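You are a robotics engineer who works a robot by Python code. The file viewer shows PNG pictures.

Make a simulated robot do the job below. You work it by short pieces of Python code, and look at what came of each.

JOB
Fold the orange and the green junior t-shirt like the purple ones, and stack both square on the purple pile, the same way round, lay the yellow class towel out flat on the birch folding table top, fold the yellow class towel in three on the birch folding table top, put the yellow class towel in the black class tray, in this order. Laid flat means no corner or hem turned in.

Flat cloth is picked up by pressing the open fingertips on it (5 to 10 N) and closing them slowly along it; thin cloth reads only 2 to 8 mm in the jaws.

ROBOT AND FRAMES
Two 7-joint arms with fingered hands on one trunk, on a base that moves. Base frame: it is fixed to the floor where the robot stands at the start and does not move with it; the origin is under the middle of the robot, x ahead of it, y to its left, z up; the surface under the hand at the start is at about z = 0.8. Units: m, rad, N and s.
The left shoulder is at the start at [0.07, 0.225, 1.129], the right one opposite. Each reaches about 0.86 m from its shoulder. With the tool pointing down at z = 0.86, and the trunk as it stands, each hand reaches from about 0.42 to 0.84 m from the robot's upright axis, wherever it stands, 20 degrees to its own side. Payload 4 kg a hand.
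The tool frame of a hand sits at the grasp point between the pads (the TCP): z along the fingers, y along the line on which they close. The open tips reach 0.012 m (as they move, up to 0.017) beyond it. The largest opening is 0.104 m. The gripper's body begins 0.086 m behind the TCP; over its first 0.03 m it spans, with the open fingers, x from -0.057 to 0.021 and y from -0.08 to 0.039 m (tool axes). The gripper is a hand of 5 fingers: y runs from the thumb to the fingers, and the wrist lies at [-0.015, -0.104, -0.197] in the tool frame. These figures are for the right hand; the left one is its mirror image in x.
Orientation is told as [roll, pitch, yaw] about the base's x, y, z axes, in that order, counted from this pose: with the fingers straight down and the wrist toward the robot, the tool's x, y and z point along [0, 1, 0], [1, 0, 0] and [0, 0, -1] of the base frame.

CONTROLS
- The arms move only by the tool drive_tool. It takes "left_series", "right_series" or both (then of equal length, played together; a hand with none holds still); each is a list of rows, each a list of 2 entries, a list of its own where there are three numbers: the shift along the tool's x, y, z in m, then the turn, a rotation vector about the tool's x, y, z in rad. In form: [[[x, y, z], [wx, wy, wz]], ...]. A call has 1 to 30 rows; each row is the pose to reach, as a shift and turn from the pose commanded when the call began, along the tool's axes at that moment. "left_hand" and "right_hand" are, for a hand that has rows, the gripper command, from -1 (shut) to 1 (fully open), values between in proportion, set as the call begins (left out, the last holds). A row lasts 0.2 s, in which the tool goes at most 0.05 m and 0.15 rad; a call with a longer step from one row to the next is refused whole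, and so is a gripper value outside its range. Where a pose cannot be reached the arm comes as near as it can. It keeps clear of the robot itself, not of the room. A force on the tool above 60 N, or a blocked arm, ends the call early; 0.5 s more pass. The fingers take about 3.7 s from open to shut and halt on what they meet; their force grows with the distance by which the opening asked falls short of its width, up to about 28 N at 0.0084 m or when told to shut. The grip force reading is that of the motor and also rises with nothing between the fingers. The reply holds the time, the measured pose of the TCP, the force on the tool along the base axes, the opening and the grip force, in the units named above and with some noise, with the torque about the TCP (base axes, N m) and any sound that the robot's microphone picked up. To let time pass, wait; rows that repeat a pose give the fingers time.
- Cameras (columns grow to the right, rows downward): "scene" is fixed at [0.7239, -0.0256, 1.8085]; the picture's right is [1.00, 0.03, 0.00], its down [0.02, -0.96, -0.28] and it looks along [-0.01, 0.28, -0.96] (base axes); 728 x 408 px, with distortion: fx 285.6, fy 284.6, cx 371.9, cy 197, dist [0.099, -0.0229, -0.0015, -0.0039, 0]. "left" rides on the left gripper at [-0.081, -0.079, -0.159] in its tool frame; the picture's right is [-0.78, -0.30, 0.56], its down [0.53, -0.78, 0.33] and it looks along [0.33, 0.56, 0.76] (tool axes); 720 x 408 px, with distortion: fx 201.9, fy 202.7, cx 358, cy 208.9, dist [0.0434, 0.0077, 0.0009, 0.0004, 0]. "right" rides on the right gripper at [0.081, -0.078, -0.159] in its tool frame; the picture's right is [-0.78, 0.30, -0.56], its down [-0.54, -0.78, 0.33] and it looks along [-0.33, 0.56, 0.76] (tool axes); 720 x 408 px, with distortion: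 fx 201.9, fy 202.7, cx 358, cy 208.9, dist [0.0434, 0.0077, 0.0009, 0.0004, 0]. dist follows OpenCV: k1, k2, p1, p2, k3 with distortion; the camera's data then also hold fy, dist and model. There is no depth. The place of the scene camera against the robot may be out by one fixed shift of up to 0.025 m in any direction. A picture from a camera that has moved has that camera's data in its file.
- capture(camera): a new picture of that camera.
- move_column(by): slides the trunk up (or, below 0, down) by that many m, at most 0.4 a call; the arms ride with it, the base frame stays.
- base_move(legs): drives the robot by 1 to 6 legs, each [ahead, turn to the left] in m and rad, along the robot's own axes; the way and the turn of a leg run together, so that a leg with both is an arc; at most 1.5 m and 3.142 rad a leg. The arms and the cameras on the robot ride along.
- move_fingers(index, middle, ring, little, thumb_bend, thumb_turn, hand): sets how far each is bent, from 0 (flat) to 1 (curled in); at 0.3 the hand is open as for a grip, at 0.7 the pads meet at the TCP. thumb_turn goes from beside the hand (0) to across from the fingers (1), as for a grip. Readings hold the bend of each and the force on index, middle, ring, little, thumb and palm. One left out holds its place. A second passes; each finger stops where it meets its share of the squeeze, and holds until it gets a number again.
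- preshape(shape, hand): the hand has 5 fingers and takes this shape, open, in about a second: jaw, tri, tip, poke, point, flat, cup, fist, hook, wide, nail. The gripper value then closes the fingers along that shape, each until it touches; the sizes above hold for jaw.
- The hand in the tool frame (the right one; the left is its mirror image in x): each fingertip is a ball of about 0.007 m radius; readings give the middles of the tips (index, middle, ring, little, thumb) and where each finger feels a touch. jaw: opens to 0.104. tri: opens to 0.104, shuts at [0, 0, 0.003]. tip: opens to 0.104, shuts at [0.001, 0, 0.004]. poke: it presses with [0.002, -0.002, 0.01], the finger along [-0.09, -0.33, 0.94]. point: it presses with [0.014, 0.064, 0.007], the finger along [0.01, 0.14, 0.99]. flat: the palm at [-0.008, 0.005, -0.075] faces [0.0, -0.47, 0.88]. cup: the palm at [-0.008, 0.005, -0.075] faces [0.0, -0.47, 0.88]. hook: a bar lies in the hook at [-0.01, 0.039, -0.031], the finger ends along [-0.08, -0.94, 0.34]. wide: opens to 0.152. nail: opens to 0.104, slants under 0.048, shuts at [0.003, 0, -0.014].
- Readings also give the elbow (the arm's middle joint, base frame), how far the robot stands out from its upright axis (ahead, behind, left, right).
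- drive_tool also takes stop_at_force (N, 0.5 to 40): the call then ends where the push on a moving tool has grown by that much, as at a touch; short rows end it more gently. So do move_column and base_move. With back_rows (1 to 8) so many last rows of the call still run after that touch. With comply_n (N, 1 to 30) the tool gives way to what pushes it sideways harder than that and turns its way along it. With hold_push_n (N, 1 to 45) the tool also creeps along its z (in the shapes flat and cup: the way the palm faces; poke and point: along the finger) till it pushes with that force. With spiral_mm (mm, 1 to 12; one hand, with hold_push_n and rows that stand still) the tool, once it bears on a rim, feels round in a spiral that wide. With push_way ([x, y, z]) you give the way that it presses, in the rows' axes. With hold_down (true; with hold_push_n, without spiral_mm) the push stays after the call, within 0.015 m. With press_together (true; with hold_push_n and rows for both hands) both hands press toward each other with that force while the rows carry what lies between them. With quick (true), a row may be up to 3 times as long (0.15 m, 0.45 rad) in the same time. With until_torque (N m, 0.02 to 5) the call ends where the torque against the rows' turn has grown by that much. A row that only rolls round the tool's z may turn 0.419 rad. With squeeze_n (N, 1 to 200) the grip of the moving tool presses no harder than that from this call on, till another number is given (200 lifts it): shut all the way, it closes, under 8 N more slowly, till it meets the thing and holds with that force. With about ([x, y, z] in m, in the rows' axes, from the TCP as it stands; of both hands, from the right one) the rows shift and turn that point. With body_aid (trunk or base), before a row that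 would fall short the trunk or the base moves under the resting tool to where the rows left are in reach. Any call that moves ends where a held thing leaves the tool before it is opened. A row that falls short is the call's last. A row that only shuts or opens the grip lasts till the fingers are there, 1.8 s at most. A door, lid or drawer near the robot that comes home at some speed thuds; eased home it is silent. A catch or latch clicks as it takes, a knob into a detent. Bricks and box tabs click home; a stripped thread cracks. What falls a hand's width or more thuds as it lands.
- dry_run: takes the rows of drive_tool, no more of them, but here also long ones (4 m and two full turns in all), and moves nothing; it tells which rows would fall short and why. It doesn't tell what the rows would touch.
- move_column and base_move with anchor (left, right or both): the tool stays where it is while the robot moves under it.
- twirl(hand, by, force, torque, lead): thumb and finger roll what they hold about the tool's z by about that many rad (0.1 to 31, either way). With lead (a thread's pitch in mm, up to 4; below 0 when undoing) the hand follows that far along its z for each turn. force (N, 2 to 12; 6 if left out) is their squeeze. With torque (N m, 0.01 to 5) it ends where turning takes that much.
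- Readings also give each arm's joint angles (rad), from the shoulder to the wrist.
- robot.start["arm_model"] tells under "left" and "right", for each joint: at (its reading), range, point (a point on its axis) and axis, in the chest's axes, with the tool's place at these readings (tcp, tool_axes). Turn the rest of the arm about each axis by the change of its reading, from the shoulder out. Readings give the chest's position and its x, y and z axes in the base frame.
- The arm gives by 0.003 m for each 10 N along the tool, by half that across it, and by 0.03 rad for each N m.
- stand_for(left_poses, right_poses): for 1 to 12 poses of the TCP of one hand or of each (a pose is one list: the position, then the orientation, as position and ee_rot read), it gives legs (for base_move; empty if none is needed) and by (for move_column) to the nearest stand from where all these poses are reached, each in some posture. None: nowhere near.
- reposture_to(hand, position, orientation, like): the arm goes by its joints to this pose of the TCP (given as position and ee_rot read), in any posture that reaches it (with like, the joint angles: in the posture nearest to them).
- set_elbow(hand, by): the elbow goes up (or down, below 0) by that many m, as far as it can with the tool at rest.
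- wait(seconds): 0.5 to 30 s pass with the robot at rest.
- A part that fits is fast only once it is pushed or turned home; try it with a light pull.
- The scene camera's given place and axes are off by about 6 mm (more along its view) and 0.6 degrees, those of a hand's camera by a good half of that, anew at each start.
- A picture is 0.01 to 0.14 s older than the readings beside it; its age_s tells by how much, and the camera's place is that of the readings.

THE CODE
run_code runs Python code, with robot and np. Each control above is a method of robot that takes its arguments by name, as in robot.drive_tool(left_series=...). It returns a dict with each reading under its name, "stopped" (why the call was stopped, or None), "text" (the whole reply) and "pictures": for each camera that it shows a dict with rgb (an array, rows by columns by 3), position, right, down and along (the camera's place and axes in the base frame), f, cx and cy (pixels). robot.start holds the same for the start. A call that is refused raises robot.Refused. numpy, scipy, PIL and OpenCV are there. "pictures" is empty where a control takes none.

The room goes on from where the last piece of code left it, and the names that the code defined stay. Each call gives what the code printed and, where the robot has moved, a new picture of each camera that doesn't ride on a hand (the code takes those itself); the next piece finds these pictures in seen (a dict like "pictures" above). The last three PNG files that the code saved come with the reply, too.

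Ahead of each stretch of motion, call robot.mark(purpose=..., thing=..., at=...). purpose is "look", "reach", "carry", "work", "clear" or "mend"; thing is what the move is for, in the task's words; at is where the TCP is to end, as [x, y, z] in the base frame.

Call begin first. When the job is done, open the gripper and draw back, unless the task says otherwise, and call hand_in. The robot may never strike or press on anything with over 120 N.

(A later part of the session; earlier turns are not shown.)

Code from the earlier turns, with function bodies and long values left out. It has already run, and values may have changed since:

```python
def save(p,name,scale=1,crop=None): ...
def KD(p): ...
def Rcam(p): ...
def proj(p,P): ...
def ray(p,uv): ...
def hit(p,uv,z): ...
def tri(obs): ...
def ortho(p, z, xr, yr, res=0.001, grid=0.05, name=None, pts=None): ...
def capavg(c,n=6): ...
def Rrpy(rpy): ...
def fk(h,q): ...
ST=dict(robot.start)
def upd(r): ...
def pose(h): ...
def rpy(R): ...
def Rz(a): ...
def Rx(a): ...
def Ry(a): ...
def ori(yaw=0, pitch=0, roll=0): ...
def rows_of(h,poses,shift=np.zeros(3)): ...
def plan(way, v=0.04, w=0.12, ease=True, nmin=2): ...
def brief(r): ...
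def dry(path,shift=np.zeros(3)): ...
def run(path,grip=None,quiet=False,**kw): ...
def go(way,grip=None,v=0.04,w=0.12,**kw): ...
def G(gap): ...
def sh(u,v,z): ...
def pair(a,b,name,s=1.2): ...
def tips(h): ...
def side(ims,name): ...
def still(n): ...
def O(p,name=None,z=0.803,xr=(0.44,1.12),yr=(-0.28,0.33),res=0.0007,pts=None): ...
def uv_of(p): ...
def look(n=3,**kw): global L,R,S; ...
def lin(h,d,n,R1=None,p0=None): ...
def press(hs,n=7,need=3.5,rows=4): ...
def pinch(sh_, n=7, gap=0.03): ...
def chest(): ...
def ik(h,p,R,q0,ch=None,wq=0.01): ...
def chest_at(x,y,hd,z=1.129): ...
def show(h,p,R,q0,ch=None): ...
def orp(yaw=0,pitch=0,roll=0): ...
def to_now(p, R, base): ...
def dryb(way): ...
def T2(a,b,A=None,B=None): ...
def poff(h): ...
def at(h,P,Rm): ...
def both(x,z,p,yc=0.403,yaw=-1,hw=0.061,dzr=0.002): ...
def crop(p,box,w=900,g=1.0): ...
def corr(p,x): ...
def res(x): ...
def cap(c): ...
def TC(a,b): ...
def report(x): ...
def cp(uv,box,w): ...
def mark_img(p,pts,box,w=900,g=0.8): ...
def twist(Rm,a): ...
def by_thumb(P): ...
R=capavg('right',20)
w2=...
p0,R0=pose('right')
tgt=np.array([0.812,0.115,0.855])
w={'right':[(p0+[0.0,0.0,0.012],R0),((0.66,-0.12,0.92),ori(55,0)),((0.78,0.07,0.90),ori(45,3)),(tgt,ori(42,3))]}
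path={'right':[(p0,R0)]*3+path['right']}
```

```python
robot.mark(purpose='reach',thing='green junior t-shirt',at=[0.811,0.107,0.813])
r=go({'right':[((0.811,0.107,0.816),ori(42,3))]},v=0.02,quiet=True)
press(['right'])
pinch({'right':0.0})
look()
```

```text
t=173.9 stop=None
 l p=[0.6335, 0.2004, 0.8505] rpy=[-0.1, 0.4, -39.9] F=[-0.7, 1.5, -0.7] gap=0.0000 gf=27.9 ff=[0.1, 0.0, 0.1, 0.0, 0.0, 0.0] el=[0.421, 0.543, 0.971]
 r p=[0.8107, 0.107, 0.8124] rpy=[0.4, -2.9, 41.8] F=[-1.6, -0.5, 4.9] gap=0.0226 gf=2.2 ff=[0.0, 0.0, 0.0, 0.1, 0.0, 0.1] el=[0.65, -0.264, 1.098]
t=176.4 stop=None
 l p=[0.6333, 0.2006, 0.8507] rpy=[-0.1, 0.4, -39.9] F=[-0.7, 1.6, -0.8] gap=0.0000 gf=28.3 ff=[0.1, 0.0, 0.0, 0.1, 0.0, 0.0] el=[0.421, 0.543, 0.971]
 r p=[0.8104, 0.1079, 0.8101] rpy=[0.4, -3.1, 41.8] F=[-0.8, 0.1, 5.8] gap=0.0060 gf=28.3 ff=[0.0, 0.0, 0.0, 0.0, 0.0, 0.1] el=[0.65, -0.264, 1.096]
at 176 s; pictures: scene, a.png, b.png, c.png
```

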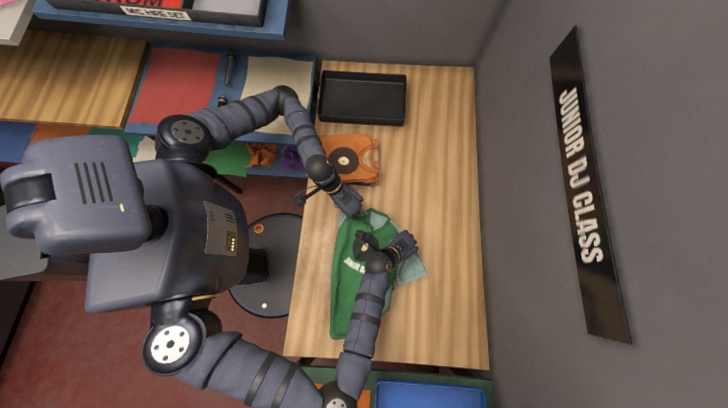

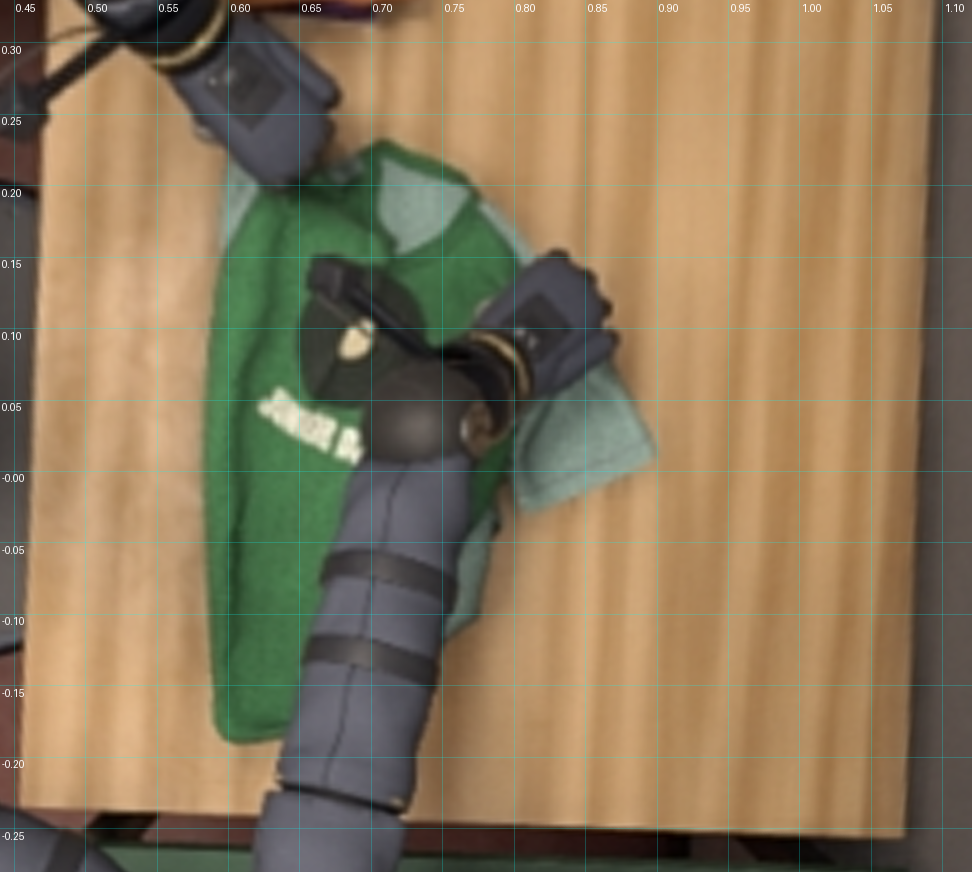

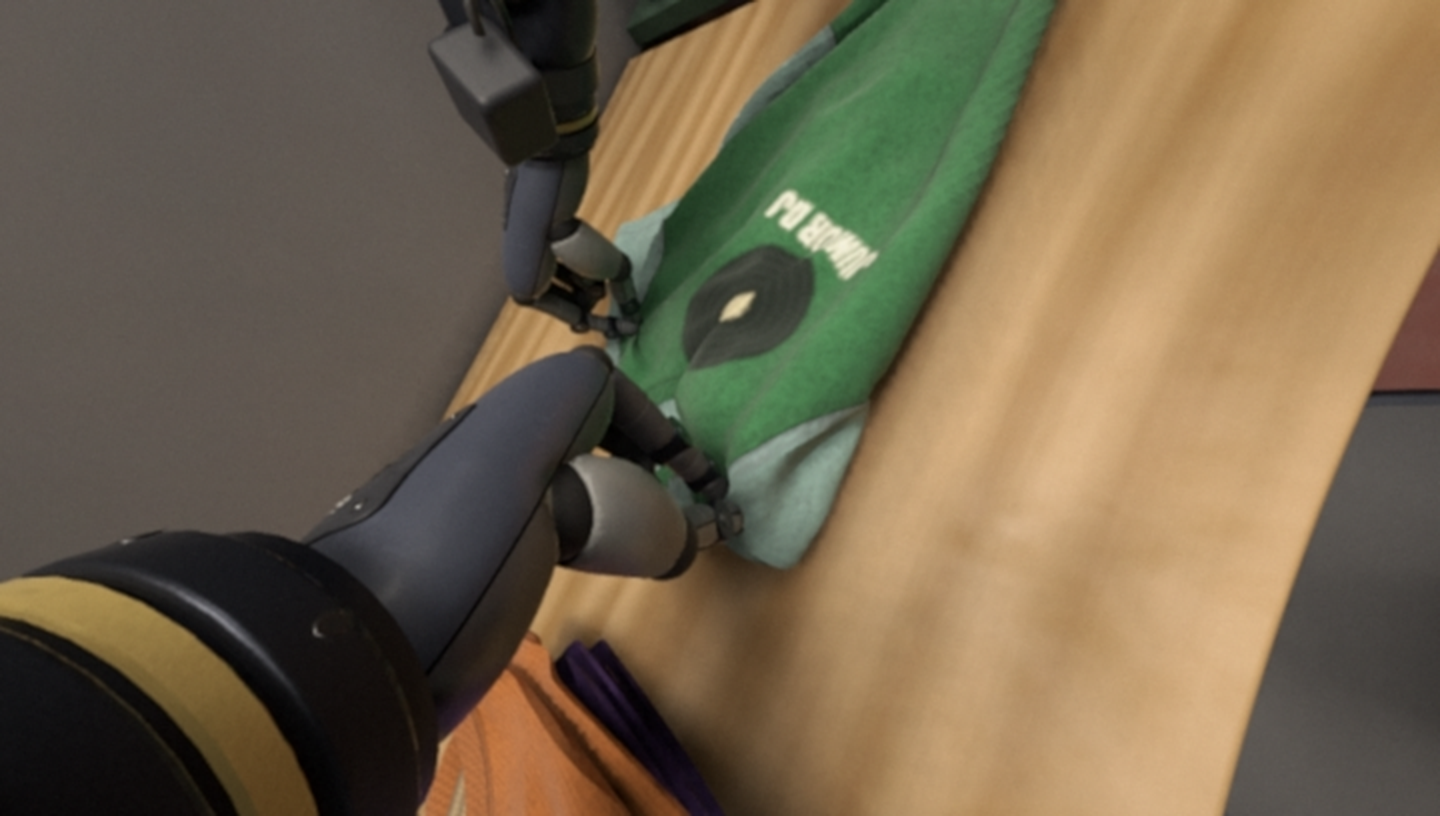

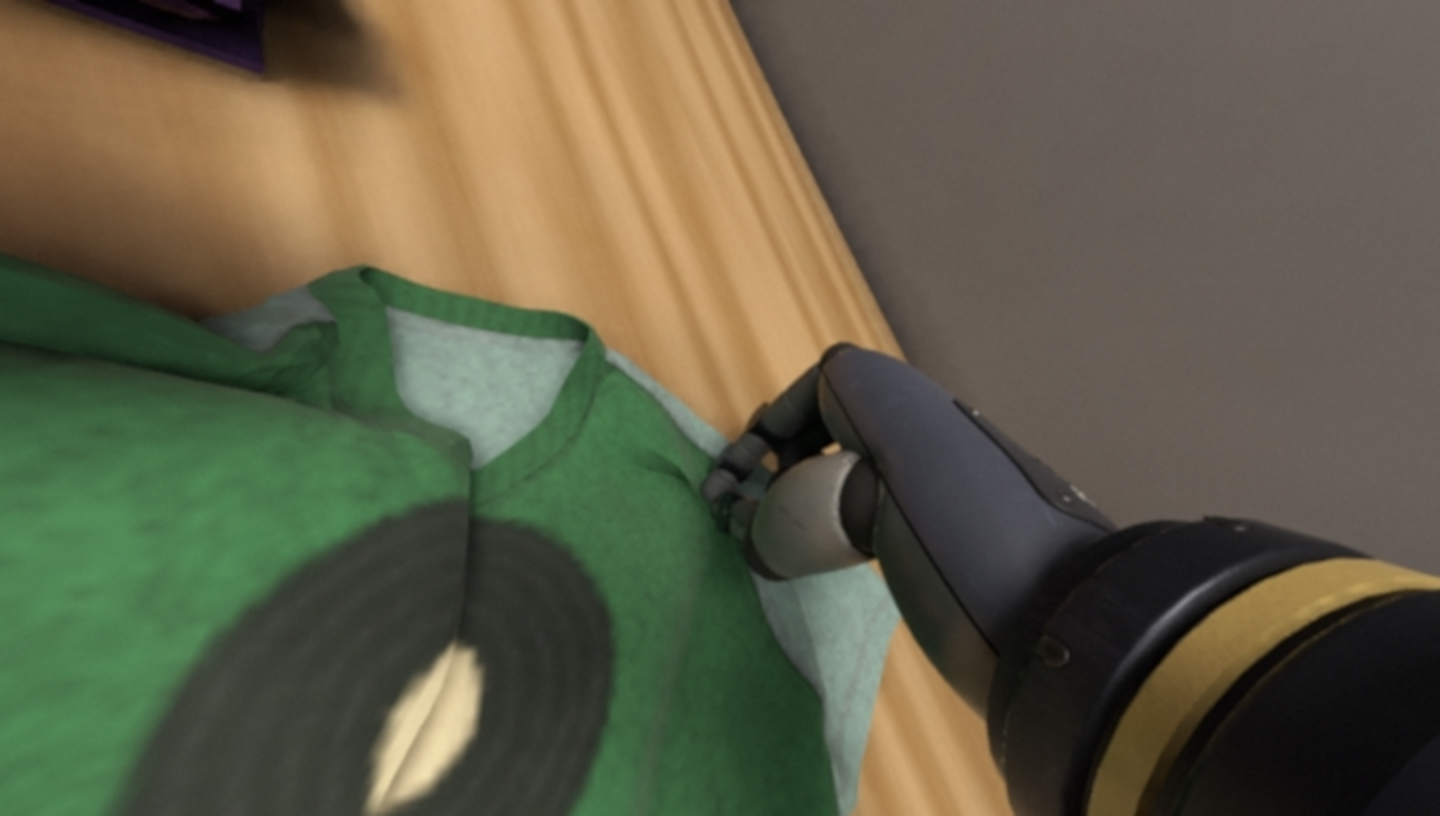

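```python
print(tips('right'))
w={'left':[((0.638,0.205,0.875),ori(-38,2)),((0.68,0.235,0.98),ori(-25,15)),((0.75,0.28,1.15),ori(-12,35)),((0.785,0.30,1.29),ori(-5,50))],
   'right':[((0.811,0.106,0.845),ori(42,4)),((0.825,0.075,0.97),ori(38,15)),((0.84,0.04,1.15),ori(32,35)),((0.845,0.03,1.29),ori(29,50))]}
path=plan(w,0.04)
print(len(path['left']));print(dry(path))
robot.mark(purpose='carry',thing='green junior t-shirt',at=[0.845,0.03,1.29])
wA={h:w[h][:2] for h in w};wB={h:w[h][2:] for h in w}
r=go(wA,v=0.035)
look()
```

```text
[[0.80902703 0.1109702  0.80967708]
 [0.81265039 0.09769331 0.86794513]
 [0.82088132 0.08406125 0.87448568]
 [0.8286411  0.07391231 0.87975113]
 [0.81094934 0.1022018  0.81168707]]
15
every row is in reach
left fingertips at the last pose, as now bent (base frame): [[0.79, 0.297, 1.291], [0.739, 0.313, 1.325], [0.733, 0.329, 1.33], [0.73, 0.342, 1.332], [0.781, 0.299, 1.28]]
right fingertips at the last pose, as now bent (base frame): [[0.845, 0.034, 1.287], [0.809, 0.002, 1.323], [0.811, -0.016, 1.326], [0.813, -0.029, 1.328], [0.845, 0.025, 1.285]]
t=177.6 stop=stopped in row 4 (right hand): the held thing left the tool; the commanded pose is now the measured one
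 l p=[0.648, 0.2121, 0.9054] rpy=[0.4, -6.0, -34.0] F=[1.4, 1.2, -0.5] gap=0.0000 gf=28.0 ff=[0.0, 0.0, 0.0, 0.0, 0.0, 0.0] el=[0.419, 0.554, 0.987]
 r p=[0.814, 0.0996, 0.8811] rpy=[-0.3, -7.4, 40.8] F=[-0.2, 0.7, 1.0] gap=0.0000 gf=2.9 ff=[0.0, 0.1, 0.0, 0.0, 0.0, 0.0] el=[0.641, -0.288, 1.127]
at 179 s; pictures: scene, a.png, b.png, c.png
```

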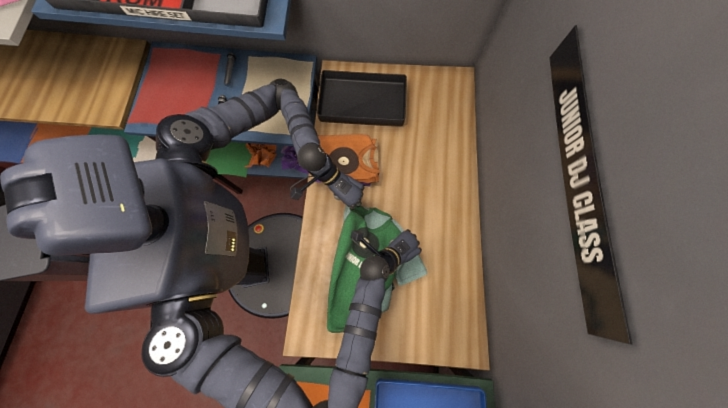

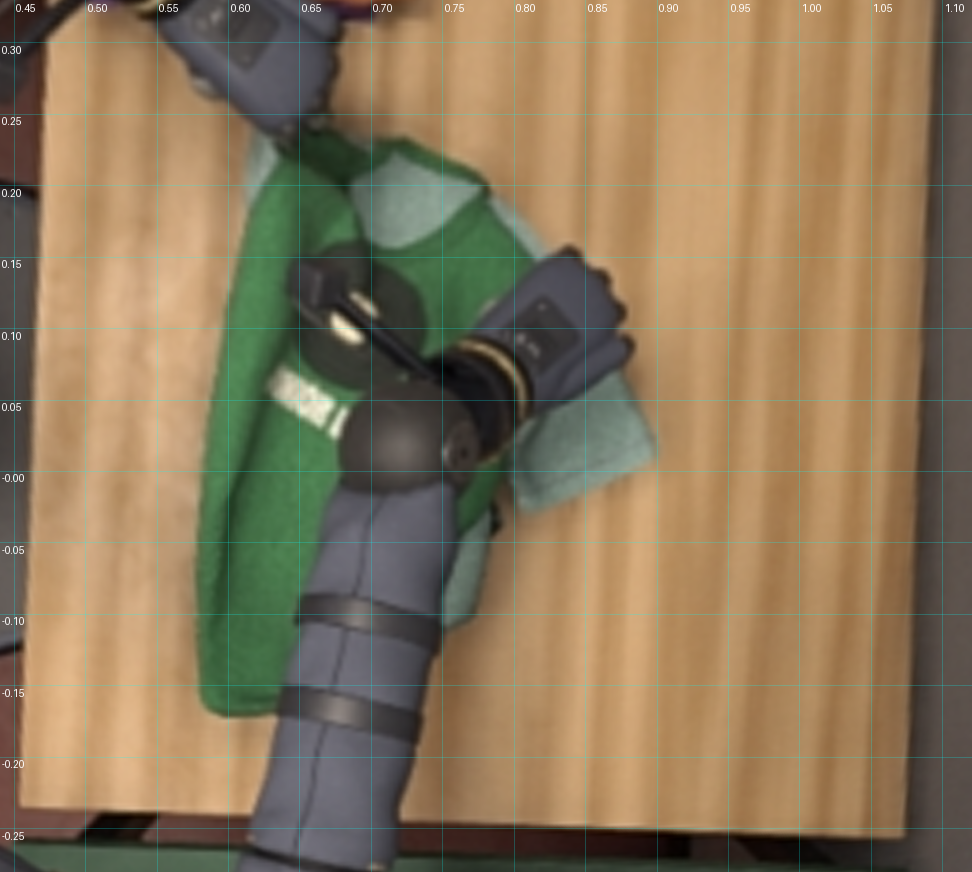

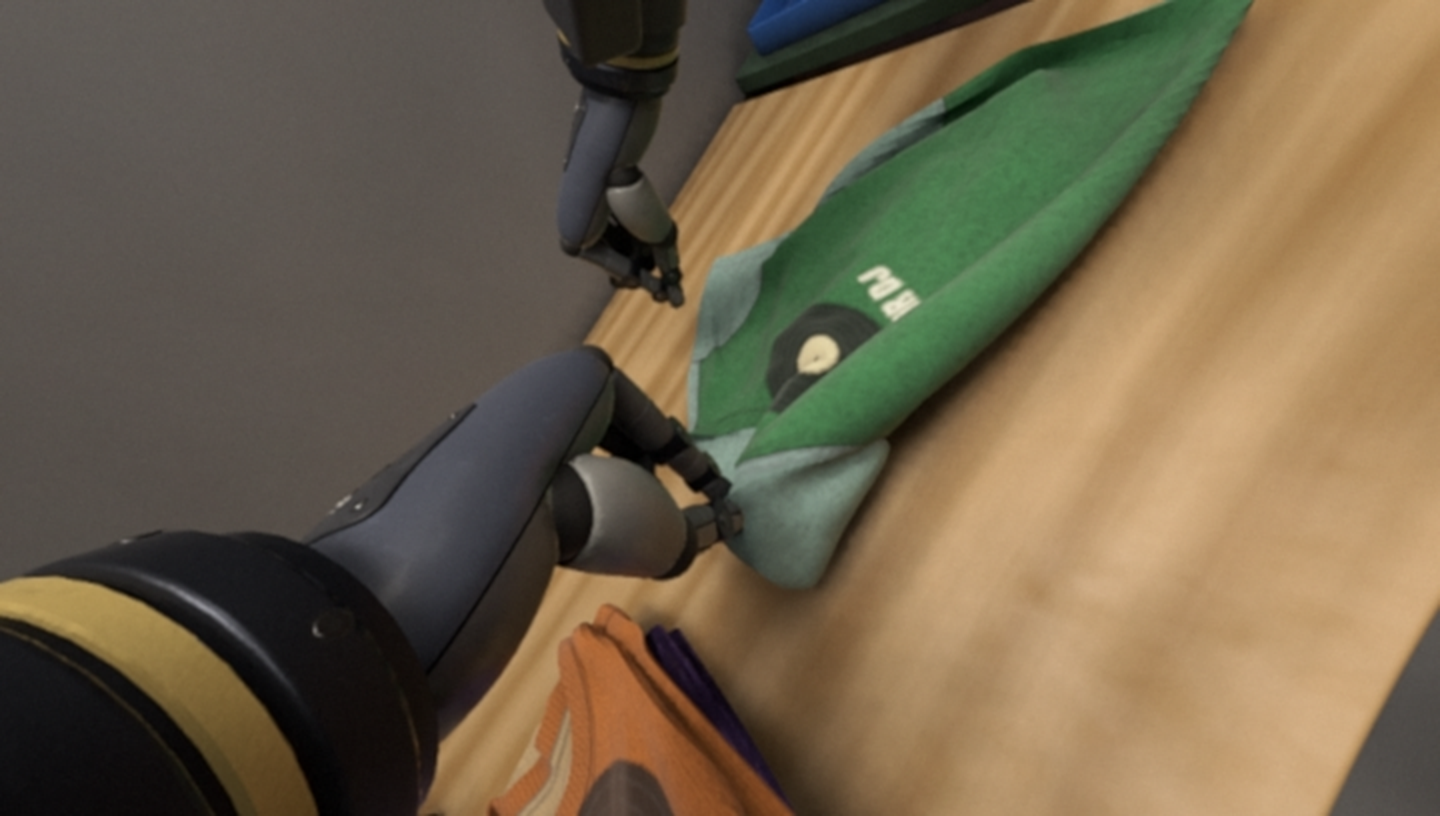

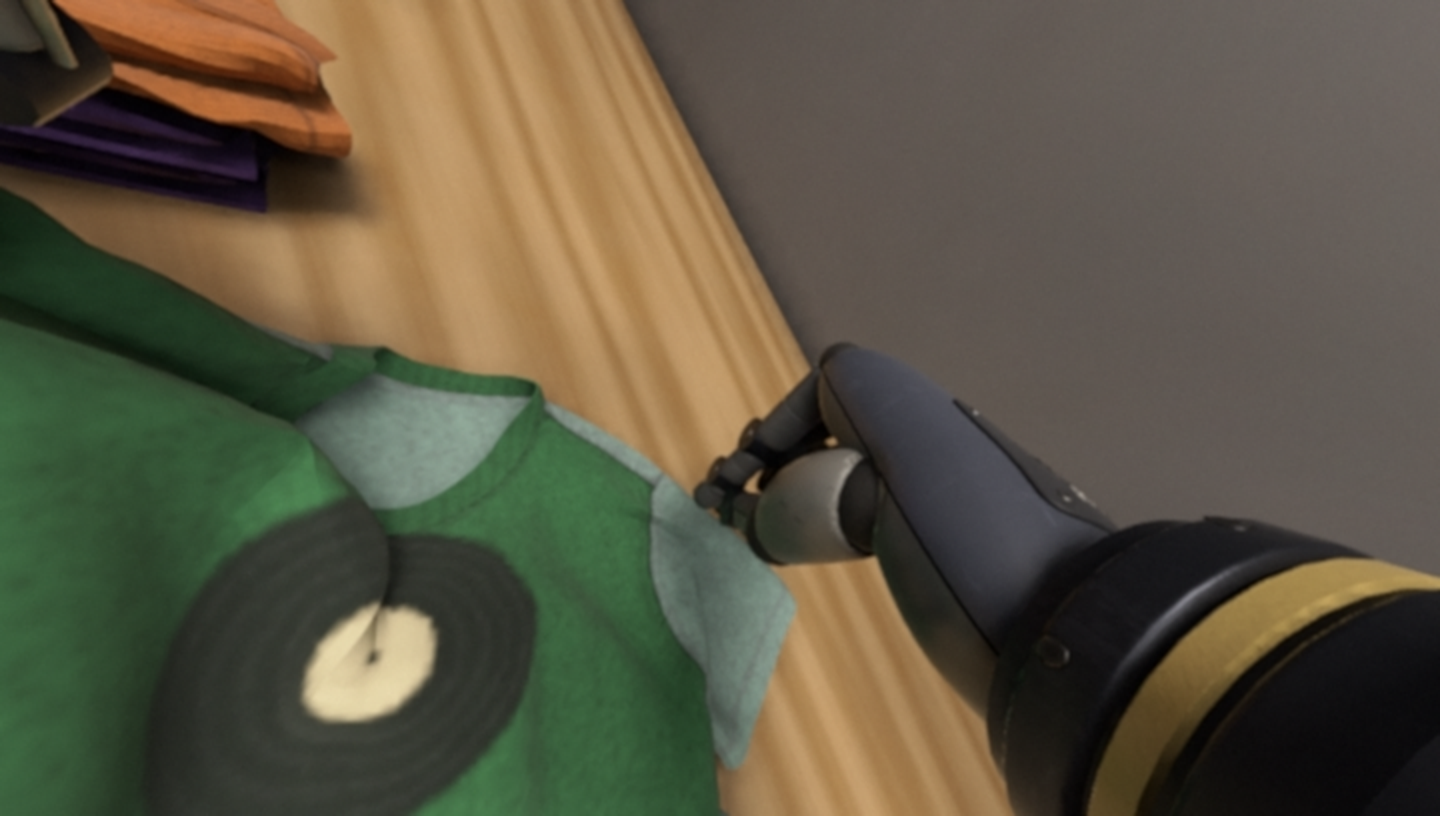

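```python
for h in ('left','right'):
    p,Rm=pose(h);print(h,np.round((tips(h)-p)@Rm,4))
print([k for k in ST if k.startswith('right')])
print(ST.get('right_finger_bend'),ST.get('left_finger_bend'))
T2((708,356),(655,482));T2((690,362),(665,475))
O(R,'b.png',0.81,(0.72,0.93),(0.0,0.21),0.00025)
```

```text
left [[-0.0013  0.0037  0.004 ]
 [ 0.009  -0.0035 -0.0577]
 [ 0.0249 -0.0037 -0.066 ]
 [ 0.0364 -0.0047 -0.0714]
 [-0.0007 -0.0094  0.0032]]
right [[ 0.0031 -0.0035  0.0021]
 [-0.0091 -0.0038 -0.0477]
 [-0.0256 -0.0066 -0.0562]
 [-0.0357 -0.0093 -0.0625]
 [-0.0062  0.0023 -0.0007]]
['right_position', 'right_ee_rot', 'right_wrist_force', 'right_wrist_torque', 'right_finger_gap', 'right_finger_force', 'right_shape', 'right_bend', 'right_finger forces', 'right_fingertips', 'right_joint angles', 'right_elbow', "right joints allow a turn about the tool's z of", 'right_mean force']
None None
[0.8263 0.1202 0.8123] [array([-2.8,  0.7]), array([-1.7,  4.2])]
[0.8438 0.1271 0.8083] [array([ 0.3, -0.1]), array([ 0.1, -0.5])]
at 179 s; pictures: b.png
```

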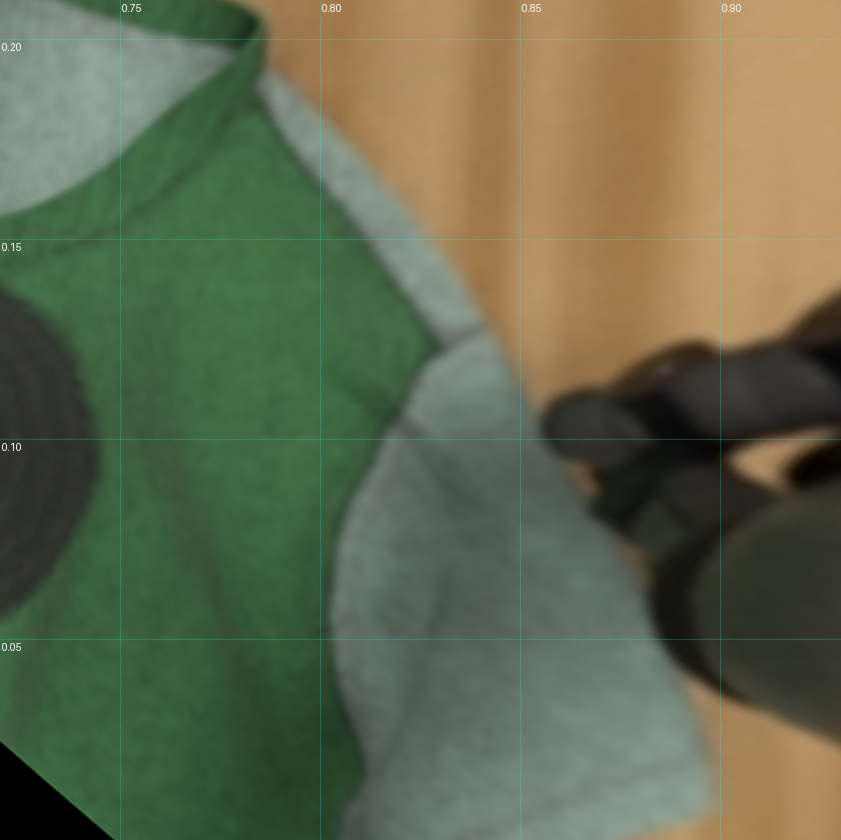

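```python
robot.mark(purpose='mend',thing='green junior t-shirt',at=[0.819,0.111,0.813])
r=upd(robot.preshape(shape='jaw',hand='right'))
p0=pose('right')
path={'right':lin('right',np.array([0.819,0.111,0.832])-p0[0],11,ori(36,0))+[((0.819,0.111,0.822),ori(36,0)),((0.819,0.111,0.817),ori(36,0))]}
path['right']=[(np.array(p),R_) for p,R_ in path['right']]
r=run(path,{'right':G(0.032)})
print(tips('right'))
press(['right'])
print(tips('right'))
pinch({'right':0.0})
p,Rm=pose('right');print(np.round((tips('right')-p)@Rm,4))
look()
```

```text
t=182.9 stop=None
 l p=[0.6475, 0.212, 0.9054] rpy=[0.4, -6.0, -34.0] F=[1.3, 1.7, -0.5] gap=0.0000 gf=27.9 ff=[0.0, 0.0, 0.1, 0.1, 0.1, 0.1] el=[0.419, 0.553, 0.987]
 r p=[0.8195, 0.1105, 0.8169] rpy=[-0.2, 0.0, 36.2] F=[-0.2, 1.1, 2.2] gap=0.0333 gf=0.1 ff=[0.0, 0.0, 0.1, 0.0, 0.1, 0.0] el=[0.657, -0.248, 1.1]
[[0.83528148 0.12872527 0.81237844]
 [0.84422831 0.11532095 0.81224284]
 [0.85473932 0.10333505 0.8172064 ]
 [0.86550321 0.0921887  0.8291679 ]
 [0.79968553 0.096598   0.81409802]]
t=184.2 stop=None
 l p=[0.6472, 0.212, 0.9055] rpy=[0.4, -6.0, -34.0] F=[1.3, 1.7, -0.4] gap=0.0000 gf=27.8 ff=[0.0, 0.0, 0.1, 0.1, 0.1, 0.0] el=[0.419, 0.553, 0.987]
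 r p=[0.8189, 0.1108, 0.8131] rpy=[-0.2, -0.1, 36.2] F=[-0.2, 1.6, 5.0] gap=0.0333 gf=0.0 ff=[0.1, 0.0, 0.0, 0.0, 0.0, 0.0] el=[0.657, -0.248, 1.098]
[[0.83468873 0.12903058 0.80862545]
 [0.84363579 0.11562643 0.80848845]
 [0.85413879 0.10363466 0.8134548 ]
 [0.86488337 0.09247418 0.82542048]
 [0.79909009 0.09690134 0.81024963]]
t=187.5 stop=None
 l p=[0.647, 0.2119, 0.9056] rpy=[0.5, -6.0, -34.0] F=[1.2, 1.8, -0.5] gap=0.0000 gf=28.1 ff=[0.0, 0.0, 0.1, 0.0, 0.0, 0.1] el=[0.419, 0.553, 0.987]
 r p=[0.8187, 0.1112, 0.8135] rpy=[-0.2, -0.2, 36.2] F=[-0.7, -0.4, 6.2] gap=0.0000 gf=27.9 ff=[0.1, 0.0, 0.0, 0.0, 0.1, 0.1] el=[0.657, -0.248, 1.097]
[[ 0.0061  0.0049  0.0042]
 [-0.0102  0.0043  0.004 ]
 [-0.0263  0.0001  0.0015]
 [-0.0417  0.0019 -0.0123]
 [-0.0011 -0.0082  0.003 ]]
at 188 s; pictures: scene, a.png, b.png, c.png
```

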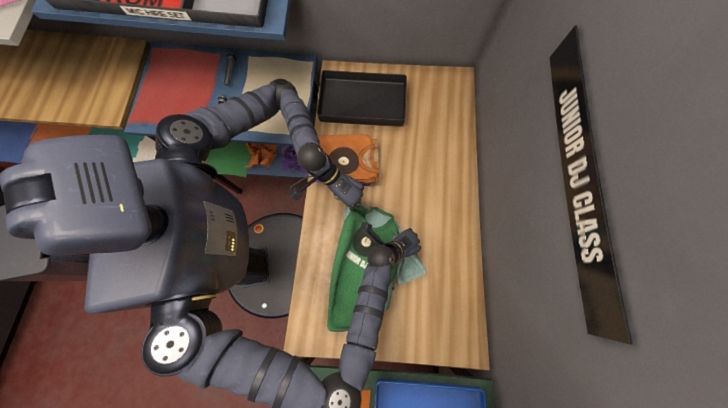

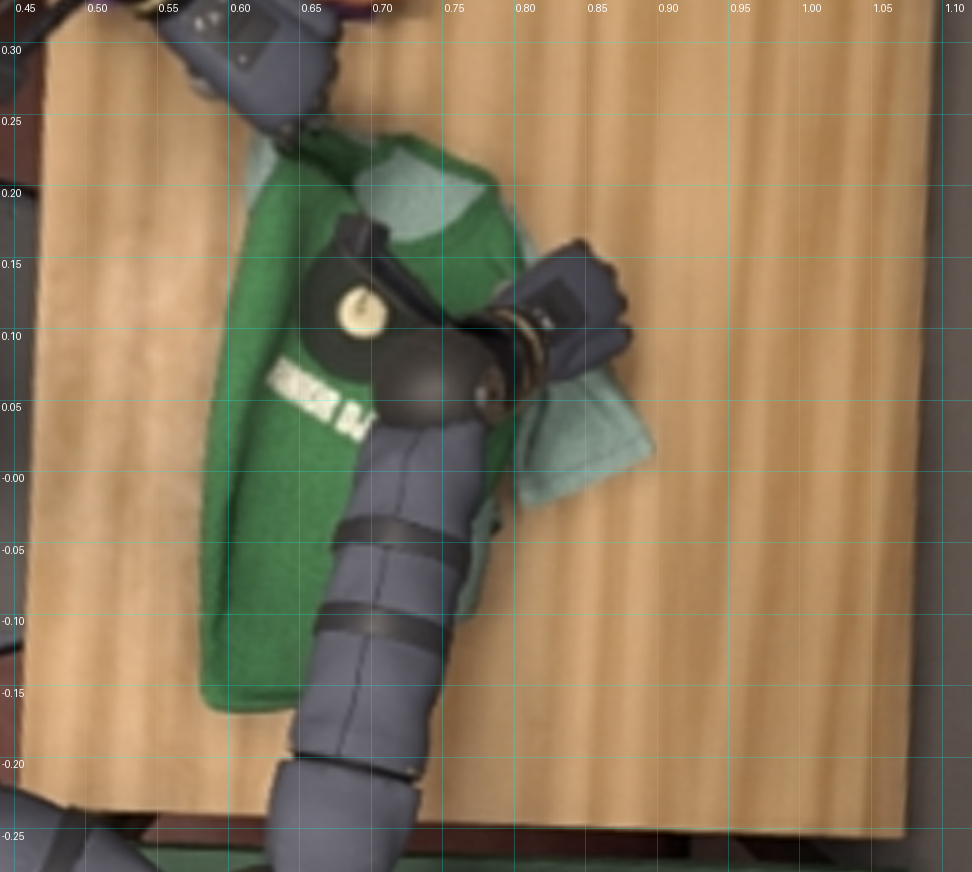

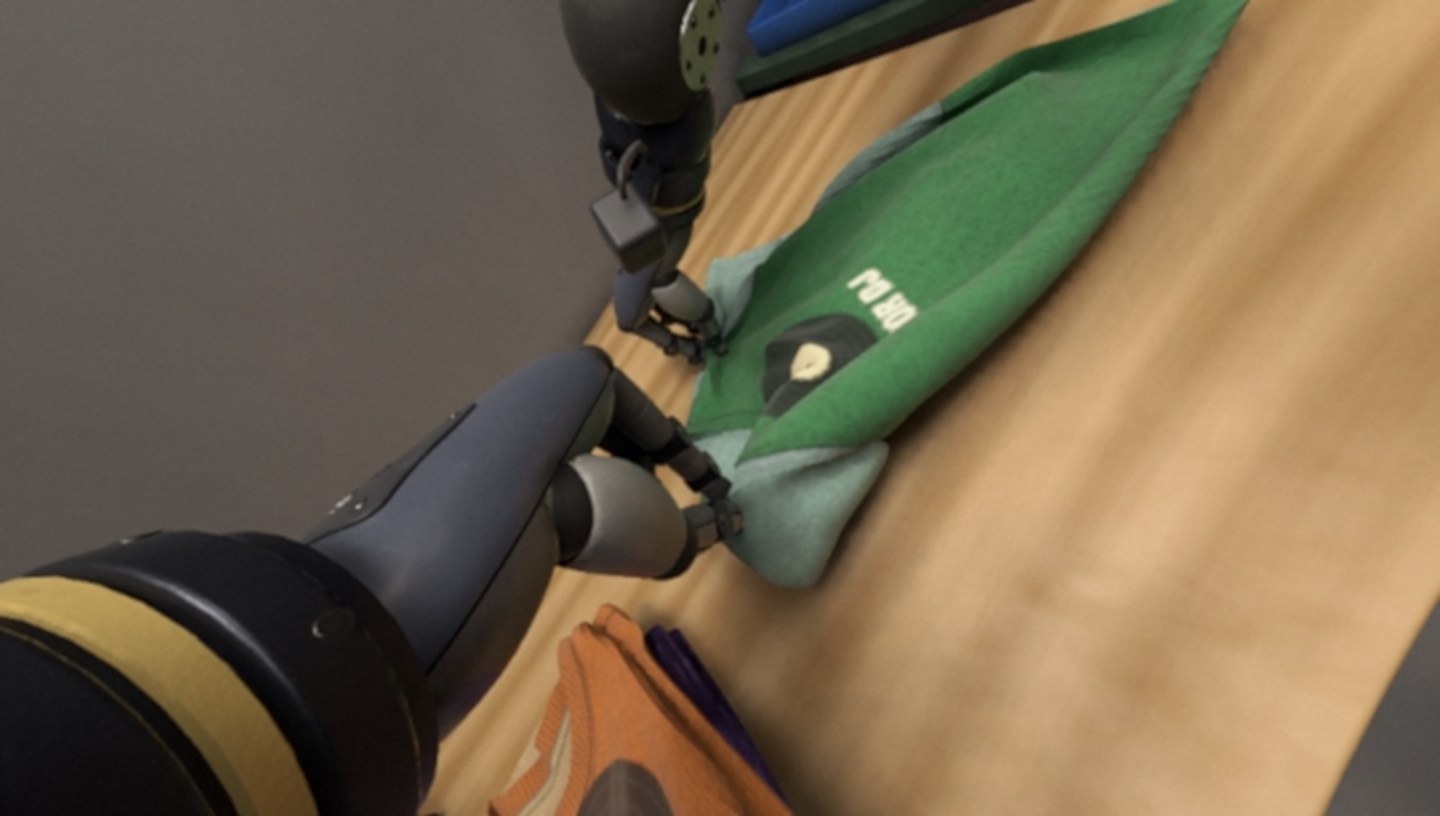

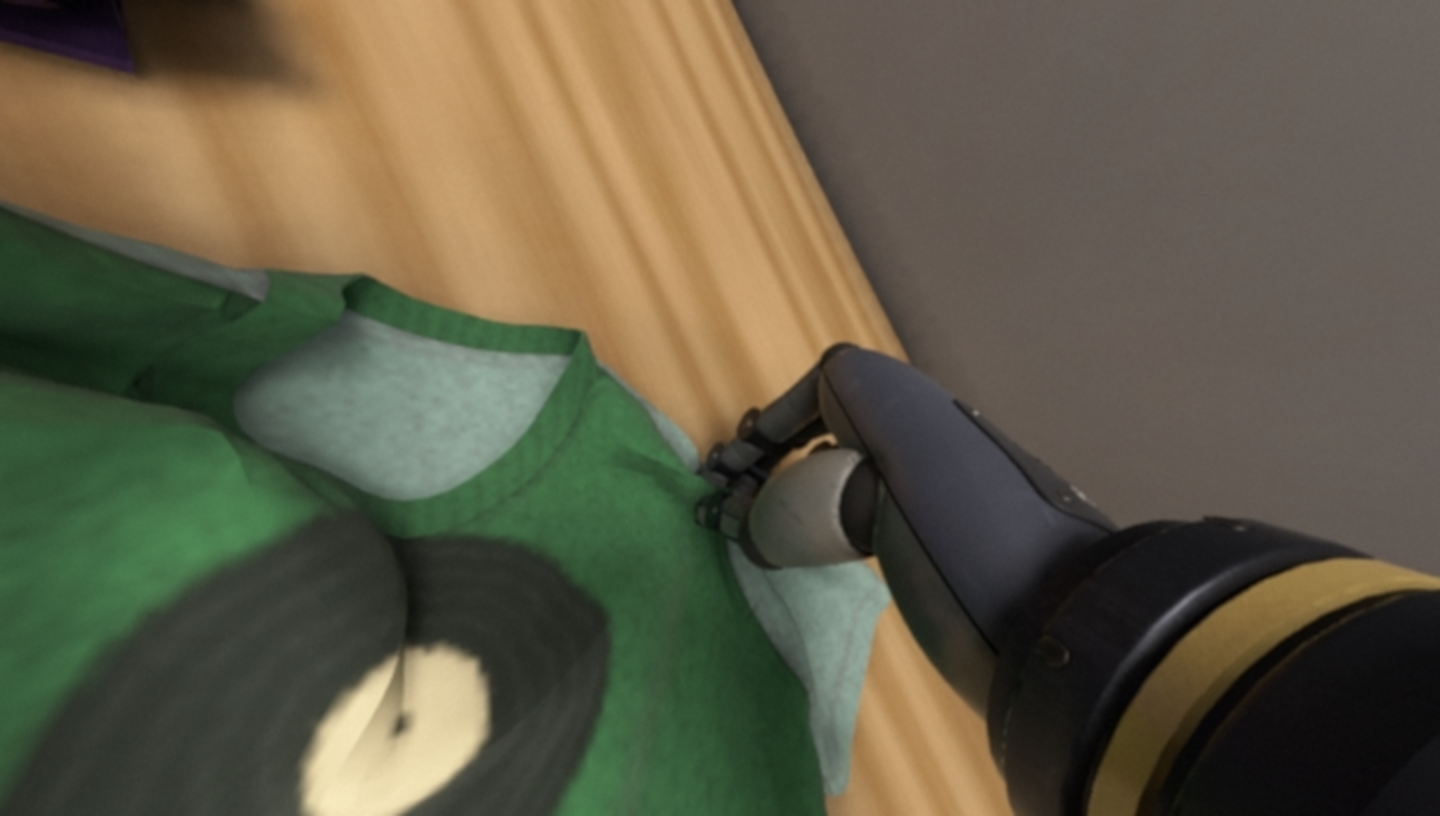

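```python
robot.mark(purpose='carry',thing='green junior t-shirt',at=[0.845,0.03,1.29])
wA={'left':[((0.65,0.214,0.915),ori(-33,7)),((0.68,0.235,0.98),ori(-25,15))],
   'right':[((0.819,0.11,0.845),ori(36,2)),((0.828,0.075,0.97),ori(34,15))]}
r=go(wA,v=0.035)
R=capavg('right',2);save(R,'c.png',2)
```

```text
t=189.3 stop=None
 l p=[0.6803, 0.2352, 0.9805] rpy=[0.0, -14.9, -24.9] F=[-0.1, 0.4, -0.5] gap=0.0000 gf=27.7 ff=[0.0, 0.0, 0.0, 0.1, 0.0, 0.0] el=[0.423, 0.562, 1.008]
 r p=[0.8288, 0.0749, 0.9678] rpy=[0.3, -14.9, 33.6] F=[-0.7, 2.0, 0.2] gap=0.0000 gf=27.7 ff=[0.0, 0.1, 0.0, 0.0, 0.0, 0.0] el=[0.621, -0.319, 1.146]
at 190 s; pictures: scene, c.png
```

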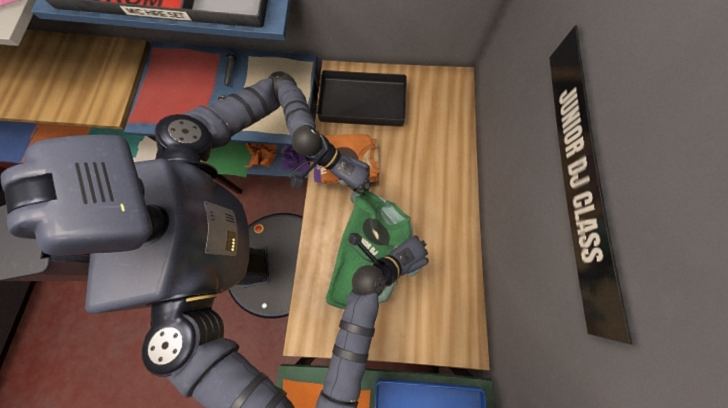

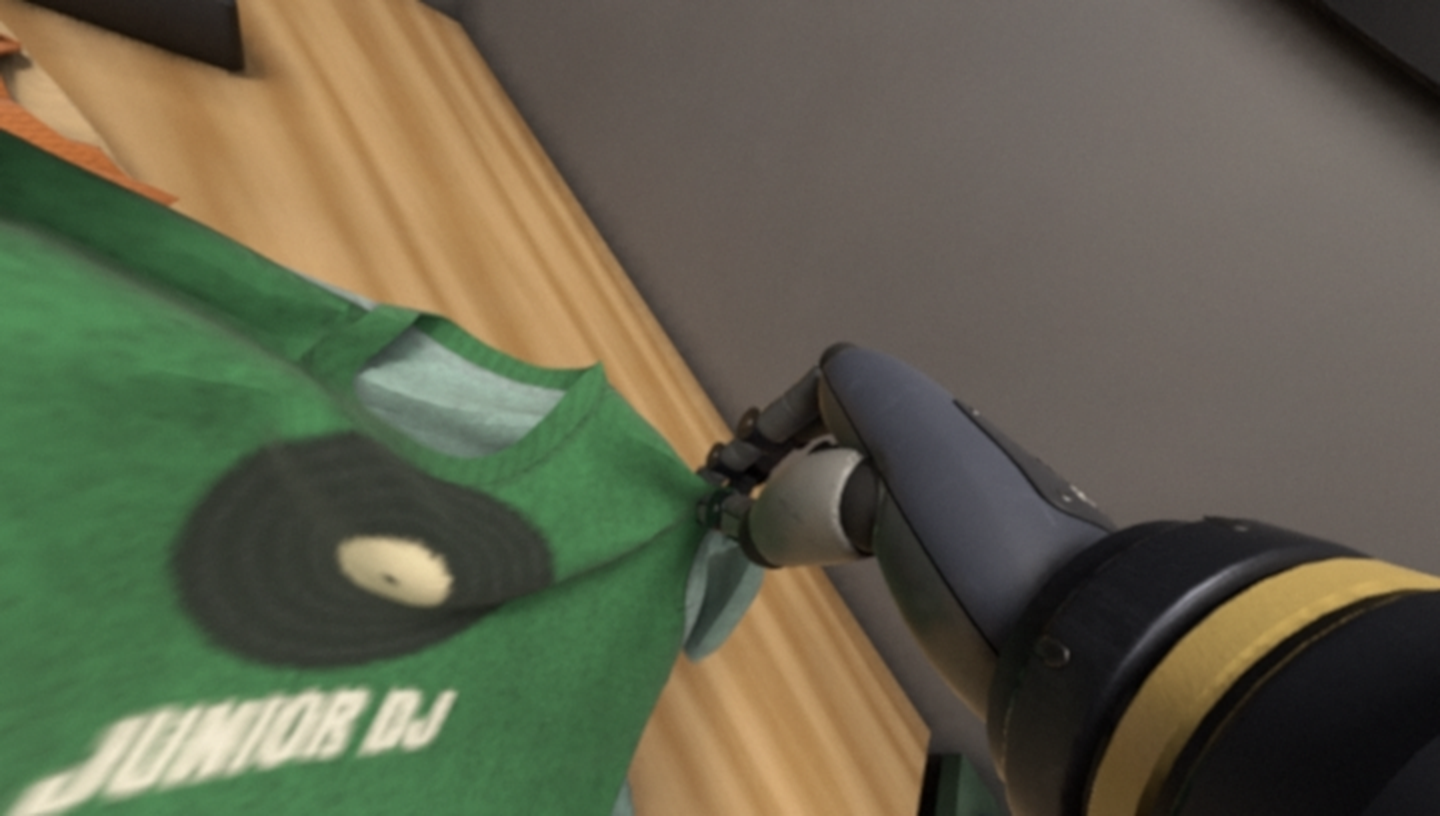

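```python
wB={'left':[((0.75,0.27,1.10),ori(-10,38)),((0.78,0.285,1.19),ori(-3,55))],
    'right':[((0.835,0.035,1.10),ori(30,38)),((0.84,0.018,1.19),ori(27,55))]}
r=go(wB,v=0.04)
look()
print(ST['left_joint angles'],ST['right_joint angles'])
```

```text
t=192.7 stop=None
 l p=[0.7799, 0.2852, 1.1898] rpy=[-0.2, -55.0, -2.9] F=[0.2, -2.8, 0.8] gap=0.0000 gf=28.3 ff=[0.1, 0.0, 0.0, 0.0, 0.0, 0.0] el=[0.464, 0.54, 1.03]
 r p=[0.8396, 0.0182, 1.1893] rpy=[0.2, -54.8, 27.1] F=[-1.4, 4.6, 1.4] gap=0.0000 gf=27.6 ff=[0.0, 0.1, 0.1, 0.0, 0.0, 0.0] el=[0.558, -0.387, 1.157]
[1.155, 0.632, -0.747, 2.222, 0.262, -1.257, 0.901] [1.745, 1.143, -1.438, 2.234, 0.356, -0.864, 1.36]
at 194 s; pictures: scene, a.png, b.png, c.png
```

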